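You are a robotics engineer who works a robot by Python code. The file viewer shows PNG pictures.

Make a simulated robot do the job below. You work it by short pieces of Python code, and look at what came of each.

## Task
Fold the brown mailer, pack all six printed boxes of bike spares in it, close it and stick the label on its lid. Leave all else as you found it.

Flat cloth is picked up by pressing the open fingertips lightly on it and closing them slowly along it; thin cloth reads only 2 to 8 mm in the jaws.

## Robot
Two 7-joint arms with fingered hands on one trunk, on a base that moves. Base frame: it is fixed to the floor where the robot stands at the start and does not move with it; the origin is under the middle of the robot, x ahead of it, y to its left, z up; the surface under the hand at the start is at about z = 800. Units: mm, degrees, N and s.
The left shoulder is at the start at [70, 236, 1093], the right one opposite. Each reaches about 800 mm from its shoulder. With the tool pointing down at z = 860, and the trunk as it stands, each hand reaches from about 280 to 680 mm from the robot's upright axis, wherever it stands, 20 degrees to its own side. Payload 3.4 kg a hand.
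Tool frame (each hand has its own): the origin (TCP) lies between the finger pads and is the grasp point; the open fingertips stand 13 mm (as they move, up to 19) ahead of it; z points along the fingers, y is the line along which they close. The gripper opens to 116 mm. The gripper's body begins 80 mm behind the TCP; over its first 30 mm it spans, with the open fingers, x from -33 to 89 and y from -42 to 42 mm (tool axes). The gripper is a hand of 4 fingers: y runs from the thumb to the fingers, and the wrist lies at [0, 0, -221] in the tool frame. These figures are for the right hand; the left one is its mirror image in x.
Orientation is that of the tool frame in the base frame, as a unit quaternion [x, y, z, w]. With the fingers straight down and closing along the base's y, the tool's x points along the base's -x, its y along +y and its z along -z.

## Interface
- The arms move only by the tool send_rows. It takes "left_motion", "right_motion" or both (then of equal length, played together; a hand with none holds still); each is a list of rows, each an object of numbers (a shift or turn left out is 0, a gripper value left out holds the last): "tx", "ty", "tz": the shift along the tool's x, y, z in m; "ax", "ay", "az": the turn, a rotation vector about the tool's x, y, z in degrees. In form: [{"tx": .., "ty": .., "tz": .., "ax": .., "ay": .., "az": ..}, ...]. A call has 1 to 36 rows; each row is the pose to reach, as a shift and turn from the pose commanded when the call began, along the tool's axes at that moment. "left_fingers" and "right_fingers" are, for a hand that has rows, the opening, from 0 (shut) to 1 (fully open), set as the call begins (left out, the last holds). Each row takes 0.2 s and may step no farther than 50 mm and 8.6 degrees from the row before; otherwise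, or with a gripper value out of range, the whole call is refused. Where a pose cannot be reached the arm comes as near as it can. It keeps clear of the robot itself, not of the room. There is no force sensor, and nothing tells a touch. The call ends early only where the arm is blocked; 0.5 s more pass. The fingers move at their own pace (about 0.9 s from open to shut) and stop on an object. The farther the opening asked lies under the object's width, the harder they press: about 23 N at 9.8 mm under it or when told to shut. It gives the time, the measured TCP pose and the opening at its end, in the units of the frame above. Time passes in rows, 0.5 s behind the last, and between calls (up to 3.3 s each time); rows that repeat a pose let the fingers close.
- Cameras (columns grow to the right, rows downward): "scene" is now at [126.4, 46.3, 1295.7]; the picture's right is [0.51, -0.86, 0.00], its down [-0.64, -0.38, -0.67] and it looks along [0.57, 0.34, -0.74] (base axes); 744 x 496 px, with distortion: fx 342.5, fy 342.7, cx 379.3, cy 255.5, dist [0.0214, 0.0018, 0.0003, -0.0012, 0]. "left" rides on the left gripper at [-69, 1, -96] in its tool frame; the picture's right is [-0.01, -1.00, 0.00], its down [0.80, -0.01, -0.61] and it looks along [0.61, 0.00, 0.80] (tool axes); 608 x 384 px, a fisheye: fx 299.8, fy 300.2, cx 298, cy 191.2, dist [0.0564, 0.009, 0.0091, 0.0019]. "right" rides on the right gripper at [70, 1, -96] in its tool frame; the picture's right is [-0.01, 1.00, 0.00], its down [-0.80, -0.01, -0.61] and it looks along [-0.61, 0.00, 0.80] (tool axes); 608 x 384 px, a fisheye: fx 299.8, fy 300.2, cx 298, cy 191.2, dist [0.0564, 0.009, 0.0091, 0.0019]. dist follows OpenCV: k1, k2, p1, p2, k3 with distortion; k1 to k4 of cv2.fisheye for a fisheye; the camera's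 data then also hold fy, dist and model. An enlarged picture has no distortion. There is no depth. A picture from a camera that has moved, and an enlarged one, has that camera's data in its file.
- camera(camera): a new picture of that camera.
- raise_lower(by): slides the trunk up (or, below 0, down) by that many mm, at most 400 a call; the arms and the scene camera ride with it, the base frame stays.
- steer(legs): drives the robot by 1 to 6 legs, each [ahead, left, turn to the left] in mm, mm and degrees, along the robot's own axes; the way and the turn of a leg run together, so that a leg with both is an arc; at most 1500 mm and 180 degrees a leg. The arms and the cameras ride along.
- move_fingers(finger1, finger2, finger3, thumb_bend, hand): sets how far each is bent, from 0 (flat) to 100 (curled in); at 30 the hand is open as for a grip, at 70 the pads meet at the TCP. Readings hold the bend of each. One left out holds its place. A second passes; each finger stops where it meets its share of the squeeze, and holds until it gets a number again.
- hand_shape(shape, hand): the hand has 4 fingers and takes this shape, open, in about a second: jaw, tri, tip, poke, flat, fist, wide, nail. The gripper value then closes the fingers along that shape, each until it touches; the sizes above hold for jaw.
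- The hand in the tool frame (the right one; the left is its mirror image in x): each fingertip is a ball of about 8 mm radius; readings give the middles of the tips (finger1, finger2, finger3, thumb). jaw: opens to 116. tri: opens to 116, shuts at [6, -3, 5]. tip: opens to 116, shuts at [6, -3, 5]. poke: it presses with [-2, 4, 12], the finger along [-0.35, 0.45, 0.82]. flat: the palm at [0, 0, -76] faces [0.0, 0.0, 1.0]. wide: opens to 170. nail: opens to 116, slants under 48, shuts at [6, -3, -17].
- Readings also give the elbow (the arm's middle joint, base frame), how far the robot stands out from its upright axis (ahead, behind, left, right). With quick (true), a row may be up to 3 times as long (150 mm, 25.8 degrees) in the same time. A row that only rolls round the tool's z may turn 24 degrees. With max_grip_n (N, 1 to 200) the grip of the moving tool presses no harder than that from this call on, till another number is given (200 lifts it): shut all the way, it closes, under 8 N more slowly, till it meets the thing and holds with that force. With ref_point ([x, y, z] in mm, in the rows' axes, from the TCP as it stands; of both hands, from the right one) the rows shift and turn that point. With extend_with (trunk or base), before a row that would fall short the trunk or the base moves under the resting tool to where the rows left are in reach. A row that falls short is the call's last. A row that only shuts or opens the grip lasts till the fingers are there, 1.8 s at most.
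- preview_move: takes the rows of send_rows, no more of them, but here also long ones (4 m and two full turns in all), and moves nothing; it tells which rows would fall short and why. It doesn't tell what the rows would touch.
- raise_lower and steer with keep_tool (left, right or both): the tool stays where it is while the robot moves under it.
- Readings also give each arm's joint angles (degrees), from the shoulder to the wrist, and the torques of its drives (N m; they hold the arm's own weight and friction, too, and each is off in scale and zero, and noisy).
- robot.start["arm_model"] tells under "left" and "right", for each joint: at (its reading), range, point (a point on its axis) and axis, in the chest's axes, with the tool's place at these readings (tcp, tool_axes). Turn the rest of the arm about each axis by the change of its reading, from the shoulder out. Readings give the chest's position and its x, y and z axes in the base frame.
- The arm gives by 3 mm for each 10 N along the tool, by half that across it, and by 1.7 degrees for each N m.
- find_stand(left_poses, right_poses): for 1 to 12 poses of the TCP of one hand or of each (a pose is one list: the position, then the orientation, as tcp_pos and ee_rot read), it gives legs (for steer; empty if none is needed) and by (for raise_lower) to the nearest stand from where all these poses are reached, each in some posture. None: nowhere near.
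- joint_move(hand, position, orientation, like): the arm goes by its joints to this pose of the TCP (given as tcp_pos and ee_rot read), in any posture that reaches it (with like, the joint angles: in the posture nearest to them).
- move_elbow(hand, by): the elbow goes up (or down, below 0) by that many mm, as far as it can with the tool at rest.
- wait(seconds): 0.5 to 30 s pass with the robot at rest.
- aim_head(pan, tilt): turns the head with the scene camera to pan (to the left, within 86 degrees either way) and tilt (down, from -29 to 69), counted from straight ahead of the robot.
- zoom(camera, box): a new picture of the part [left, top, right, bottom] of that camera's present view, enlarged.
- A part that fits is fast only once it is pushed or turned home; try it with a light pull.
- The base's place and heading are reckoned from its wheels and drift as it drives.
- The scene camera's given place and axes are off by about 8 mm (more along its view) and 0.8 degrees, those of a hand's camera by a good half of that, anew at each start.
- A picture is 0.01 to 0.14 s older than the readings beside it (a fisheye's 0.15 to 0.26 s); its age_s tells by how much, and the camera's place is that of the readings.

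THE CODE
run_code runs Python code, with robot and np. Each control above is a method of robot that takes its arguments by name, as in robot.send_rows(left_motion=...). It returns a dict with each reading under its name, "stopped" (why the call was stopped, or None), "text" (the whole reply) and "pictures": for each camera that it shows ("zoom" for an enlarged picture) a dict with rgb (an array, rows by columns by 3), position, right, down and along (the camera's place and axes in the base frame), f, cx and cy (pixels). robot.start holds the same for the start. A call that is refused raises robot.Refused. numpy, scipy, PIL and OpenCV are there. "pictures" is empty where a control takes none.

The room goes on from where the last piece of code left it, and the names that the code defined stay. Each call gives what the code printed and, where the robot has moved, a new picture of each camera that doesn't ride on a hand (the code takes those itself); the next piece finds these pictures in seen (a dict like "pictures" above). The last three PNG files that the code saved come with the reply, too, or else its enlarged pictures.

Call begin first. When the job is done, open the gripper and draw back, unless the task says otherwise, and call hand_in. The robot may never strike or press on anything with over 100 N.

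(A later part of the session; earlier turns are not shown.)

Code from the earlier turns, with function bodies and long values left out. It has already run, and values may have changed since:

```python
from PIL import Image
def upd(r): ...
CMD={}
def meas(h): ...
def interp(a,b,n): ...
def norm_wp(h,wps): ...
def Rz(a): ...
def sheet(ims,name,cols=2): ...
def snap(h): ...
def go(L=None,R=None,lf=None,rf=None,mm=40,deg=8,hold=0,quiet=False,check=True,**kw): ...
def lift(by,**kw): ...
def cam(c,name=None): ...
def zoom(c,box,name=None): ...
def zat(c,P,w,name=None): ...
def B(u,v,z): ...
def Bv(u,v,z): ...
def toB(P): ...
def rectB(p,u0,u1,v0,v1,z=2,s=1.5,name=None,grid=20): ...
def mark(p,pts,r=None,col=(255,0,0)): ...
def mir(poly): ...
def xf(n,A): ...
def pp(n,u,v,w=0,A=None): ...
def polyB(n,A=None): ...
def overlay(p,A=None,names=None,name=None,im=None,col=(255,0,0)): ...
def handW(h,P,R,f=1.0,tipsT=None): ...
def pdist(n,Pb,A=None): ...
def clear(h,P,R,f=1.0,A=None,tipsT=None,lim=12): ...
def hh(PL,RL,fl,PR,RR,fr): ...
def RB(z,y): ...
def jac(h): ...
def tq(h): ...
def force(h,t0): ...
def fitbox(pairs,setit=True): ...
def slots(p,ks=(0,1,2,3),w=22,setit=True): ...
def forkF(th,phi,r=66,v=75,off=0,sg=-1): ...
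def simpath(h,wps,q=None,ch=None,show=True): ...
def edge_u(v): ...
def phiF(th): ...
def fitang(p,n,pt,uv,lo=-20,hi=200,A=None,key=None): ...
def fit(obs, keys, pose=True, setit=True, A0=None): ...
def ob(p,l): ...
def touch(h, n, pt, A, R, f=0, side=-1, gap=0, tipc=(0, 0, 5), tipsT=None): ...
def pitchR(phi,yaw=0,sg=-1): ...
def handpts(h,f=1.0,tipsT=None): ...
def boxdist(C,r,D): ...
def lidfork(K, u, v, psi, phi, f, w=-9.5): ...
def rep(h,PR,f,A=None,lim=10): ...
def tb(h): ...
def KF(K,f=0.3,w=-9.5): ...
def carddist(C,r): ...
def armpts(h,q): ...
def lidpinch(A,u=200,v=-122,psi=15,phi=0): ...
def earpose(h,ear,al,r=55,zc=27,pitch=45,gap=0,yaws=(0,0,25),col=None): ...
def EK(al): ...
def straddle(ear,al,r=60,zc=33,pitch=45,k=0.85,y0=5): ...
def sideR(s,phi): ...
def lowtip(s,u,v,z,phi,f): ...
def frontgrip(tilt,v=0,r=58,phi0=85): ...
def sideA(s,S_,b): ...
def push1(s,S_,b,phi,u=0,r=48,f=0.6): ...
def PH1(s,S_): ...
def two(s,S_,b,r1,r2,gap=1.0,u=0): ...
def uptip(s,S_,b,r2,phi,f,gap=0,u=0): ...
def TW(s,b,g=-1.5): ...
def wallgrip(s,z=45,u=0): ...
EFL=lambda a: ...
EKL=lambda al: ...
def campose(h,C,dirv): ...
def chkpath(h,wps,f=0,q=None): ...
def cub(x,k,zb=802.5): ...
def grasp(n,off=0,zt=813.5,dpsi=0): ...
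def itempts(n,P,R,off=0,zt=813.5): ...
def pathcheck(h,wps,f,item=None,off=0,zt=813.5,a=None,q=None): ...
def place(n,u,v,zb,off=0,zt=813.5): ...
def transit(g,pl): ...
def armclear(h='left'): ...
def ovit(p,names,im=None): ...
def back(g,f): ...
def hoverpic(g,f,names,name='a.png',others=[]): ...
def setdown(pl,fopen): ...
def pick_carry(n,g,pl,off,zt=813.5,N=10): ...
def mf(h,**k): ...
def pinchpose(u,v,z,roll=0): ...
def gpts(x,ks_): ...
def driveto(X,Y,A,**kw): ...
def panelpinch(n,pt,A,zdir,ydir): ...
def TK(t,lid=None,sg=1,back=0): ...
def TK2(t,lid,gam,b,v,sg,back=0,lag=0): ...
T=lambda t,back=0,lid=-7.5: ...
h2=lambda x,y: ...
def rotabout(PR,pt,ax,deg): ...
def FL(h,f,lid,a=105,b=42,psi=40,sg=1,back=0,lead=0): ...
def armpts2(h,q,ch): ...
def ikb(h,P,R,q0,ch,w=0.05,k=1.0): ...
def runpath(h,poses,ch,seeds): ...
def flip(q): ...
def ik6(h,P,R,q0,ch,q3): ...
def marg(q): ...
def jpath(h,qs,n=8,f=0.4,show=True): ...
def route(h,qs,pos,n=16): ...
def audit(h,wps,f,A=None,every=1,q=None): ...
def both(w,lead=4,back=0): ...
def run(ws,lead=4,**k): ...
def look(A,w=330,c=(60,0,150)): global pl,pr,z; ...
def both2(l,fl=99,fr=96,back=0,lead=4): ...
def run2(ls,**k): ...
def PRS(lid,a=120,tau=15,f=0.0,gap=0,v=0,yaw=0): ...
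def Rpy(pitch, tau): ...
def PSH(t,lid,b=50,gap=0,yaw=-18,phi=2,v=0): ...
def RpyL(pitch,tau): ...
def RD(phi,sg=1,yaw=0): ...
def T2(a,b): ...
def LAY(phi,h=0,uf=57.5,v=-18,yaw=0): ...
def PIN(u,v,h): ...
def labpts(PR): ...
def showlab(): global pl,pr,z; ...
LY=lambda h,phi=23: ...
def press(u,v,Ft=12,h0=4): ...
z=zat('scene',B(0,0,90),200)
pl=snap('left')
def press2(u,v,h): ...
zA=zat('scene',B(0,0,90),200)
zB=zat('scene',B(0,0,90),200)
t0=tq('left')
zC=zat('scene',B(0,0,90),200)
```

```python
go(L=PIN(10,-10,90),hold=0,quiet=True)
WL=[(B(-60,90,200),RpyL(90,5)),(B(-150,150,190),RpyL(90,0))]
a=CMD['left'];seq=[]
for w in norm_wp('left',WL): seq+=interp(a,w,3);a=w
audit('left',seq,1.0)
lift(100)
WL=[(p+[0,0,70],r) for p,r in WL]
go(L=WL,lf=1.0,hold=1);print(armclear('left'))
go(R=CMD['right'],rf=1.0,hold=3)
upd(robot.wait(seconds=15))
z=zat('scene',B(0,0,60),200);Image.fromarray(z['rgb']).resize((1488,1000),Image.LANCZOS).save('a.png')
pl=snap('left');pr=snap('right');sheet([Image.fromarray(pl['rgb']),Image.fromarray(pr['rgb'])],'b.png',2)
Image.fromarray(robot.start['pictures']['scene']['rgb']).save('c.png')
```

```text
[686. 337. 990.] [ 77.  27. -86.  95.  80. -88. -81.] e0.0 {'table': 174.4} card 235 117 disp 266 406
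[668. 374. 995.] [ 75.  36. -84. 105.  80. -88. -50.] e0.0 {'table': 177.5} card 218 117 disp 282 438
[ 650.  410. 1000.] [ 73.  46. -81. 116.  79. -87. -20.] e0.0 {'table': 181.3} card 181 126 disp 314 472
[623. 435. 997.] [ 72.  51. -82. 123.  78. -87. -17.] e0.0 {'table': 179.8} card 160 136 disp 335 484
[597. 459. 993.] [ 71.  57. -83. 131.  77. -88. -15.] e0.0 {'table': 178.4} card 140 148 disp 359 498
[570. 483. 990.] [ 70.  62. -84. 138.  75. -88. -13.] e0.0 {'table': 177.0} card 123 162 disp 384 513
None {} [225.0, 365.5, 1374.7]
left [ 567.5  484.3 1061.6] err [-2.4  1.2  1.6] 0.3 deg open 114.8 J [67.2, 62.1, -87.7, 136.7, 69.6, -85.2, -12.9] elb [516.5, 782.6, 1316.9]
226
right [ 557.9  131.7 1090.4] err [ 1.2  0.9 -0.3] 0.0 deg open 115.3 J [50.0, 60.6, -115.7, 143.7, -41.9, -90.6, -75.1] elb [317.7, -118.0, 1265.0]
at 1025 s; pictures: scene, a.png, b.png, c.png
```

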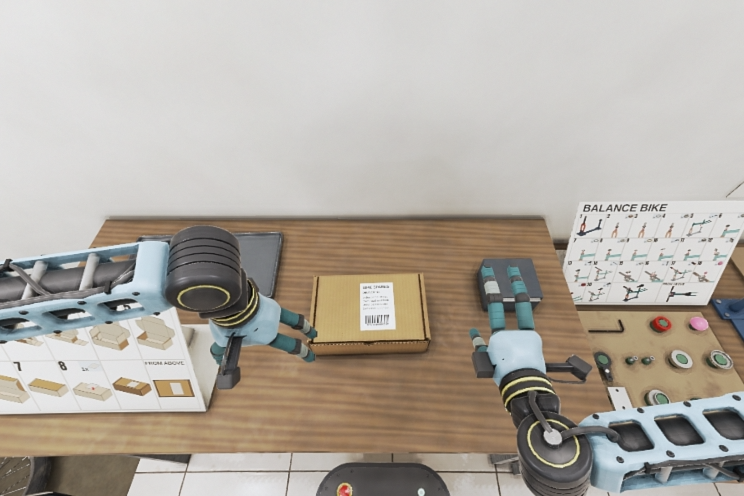

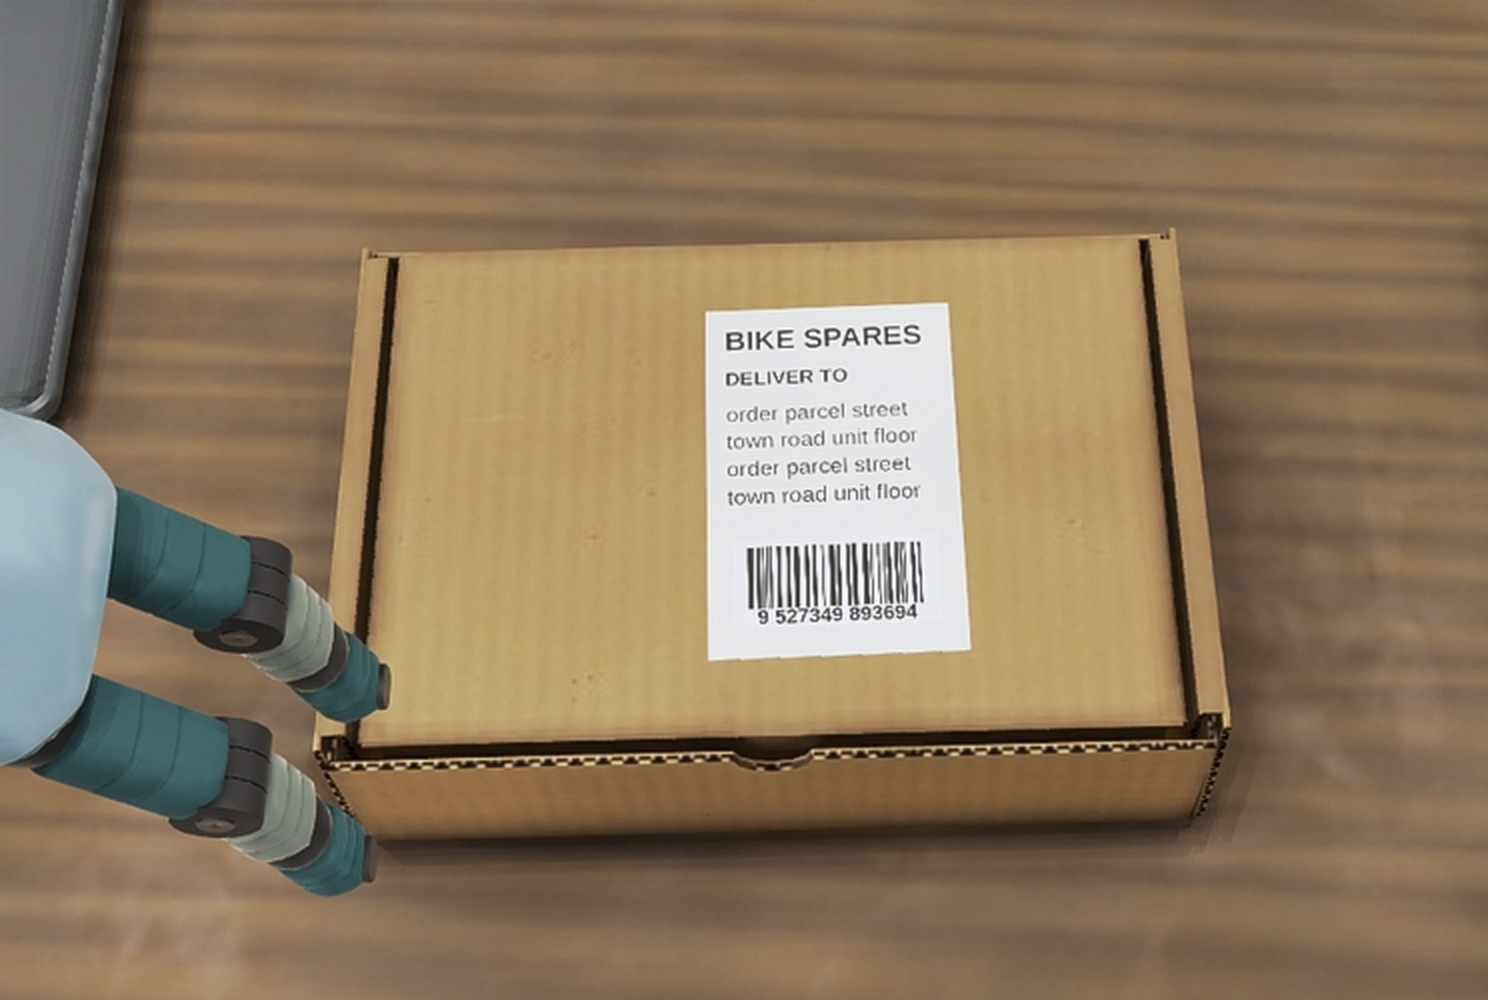

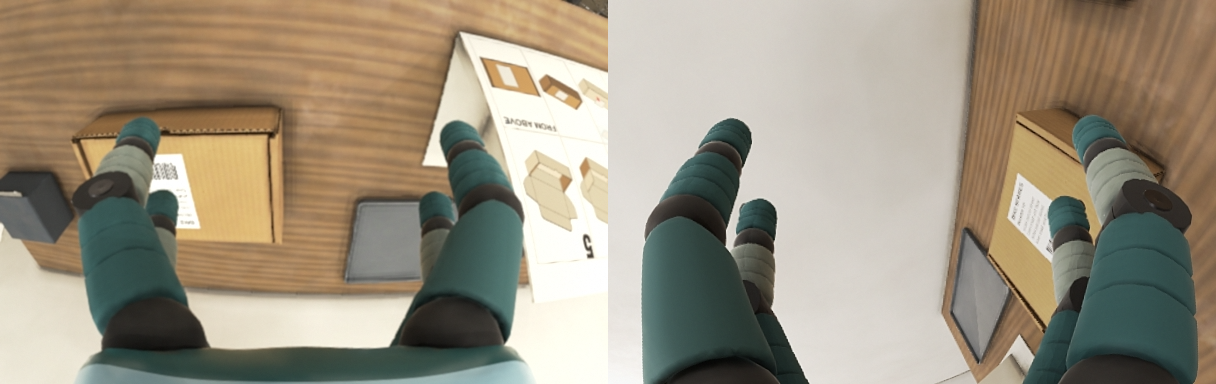

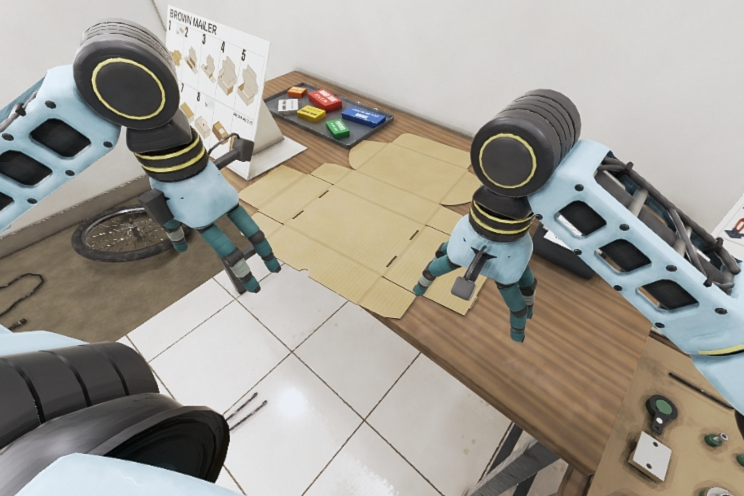

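Request:
hand_in()

```text
Handed in.
```

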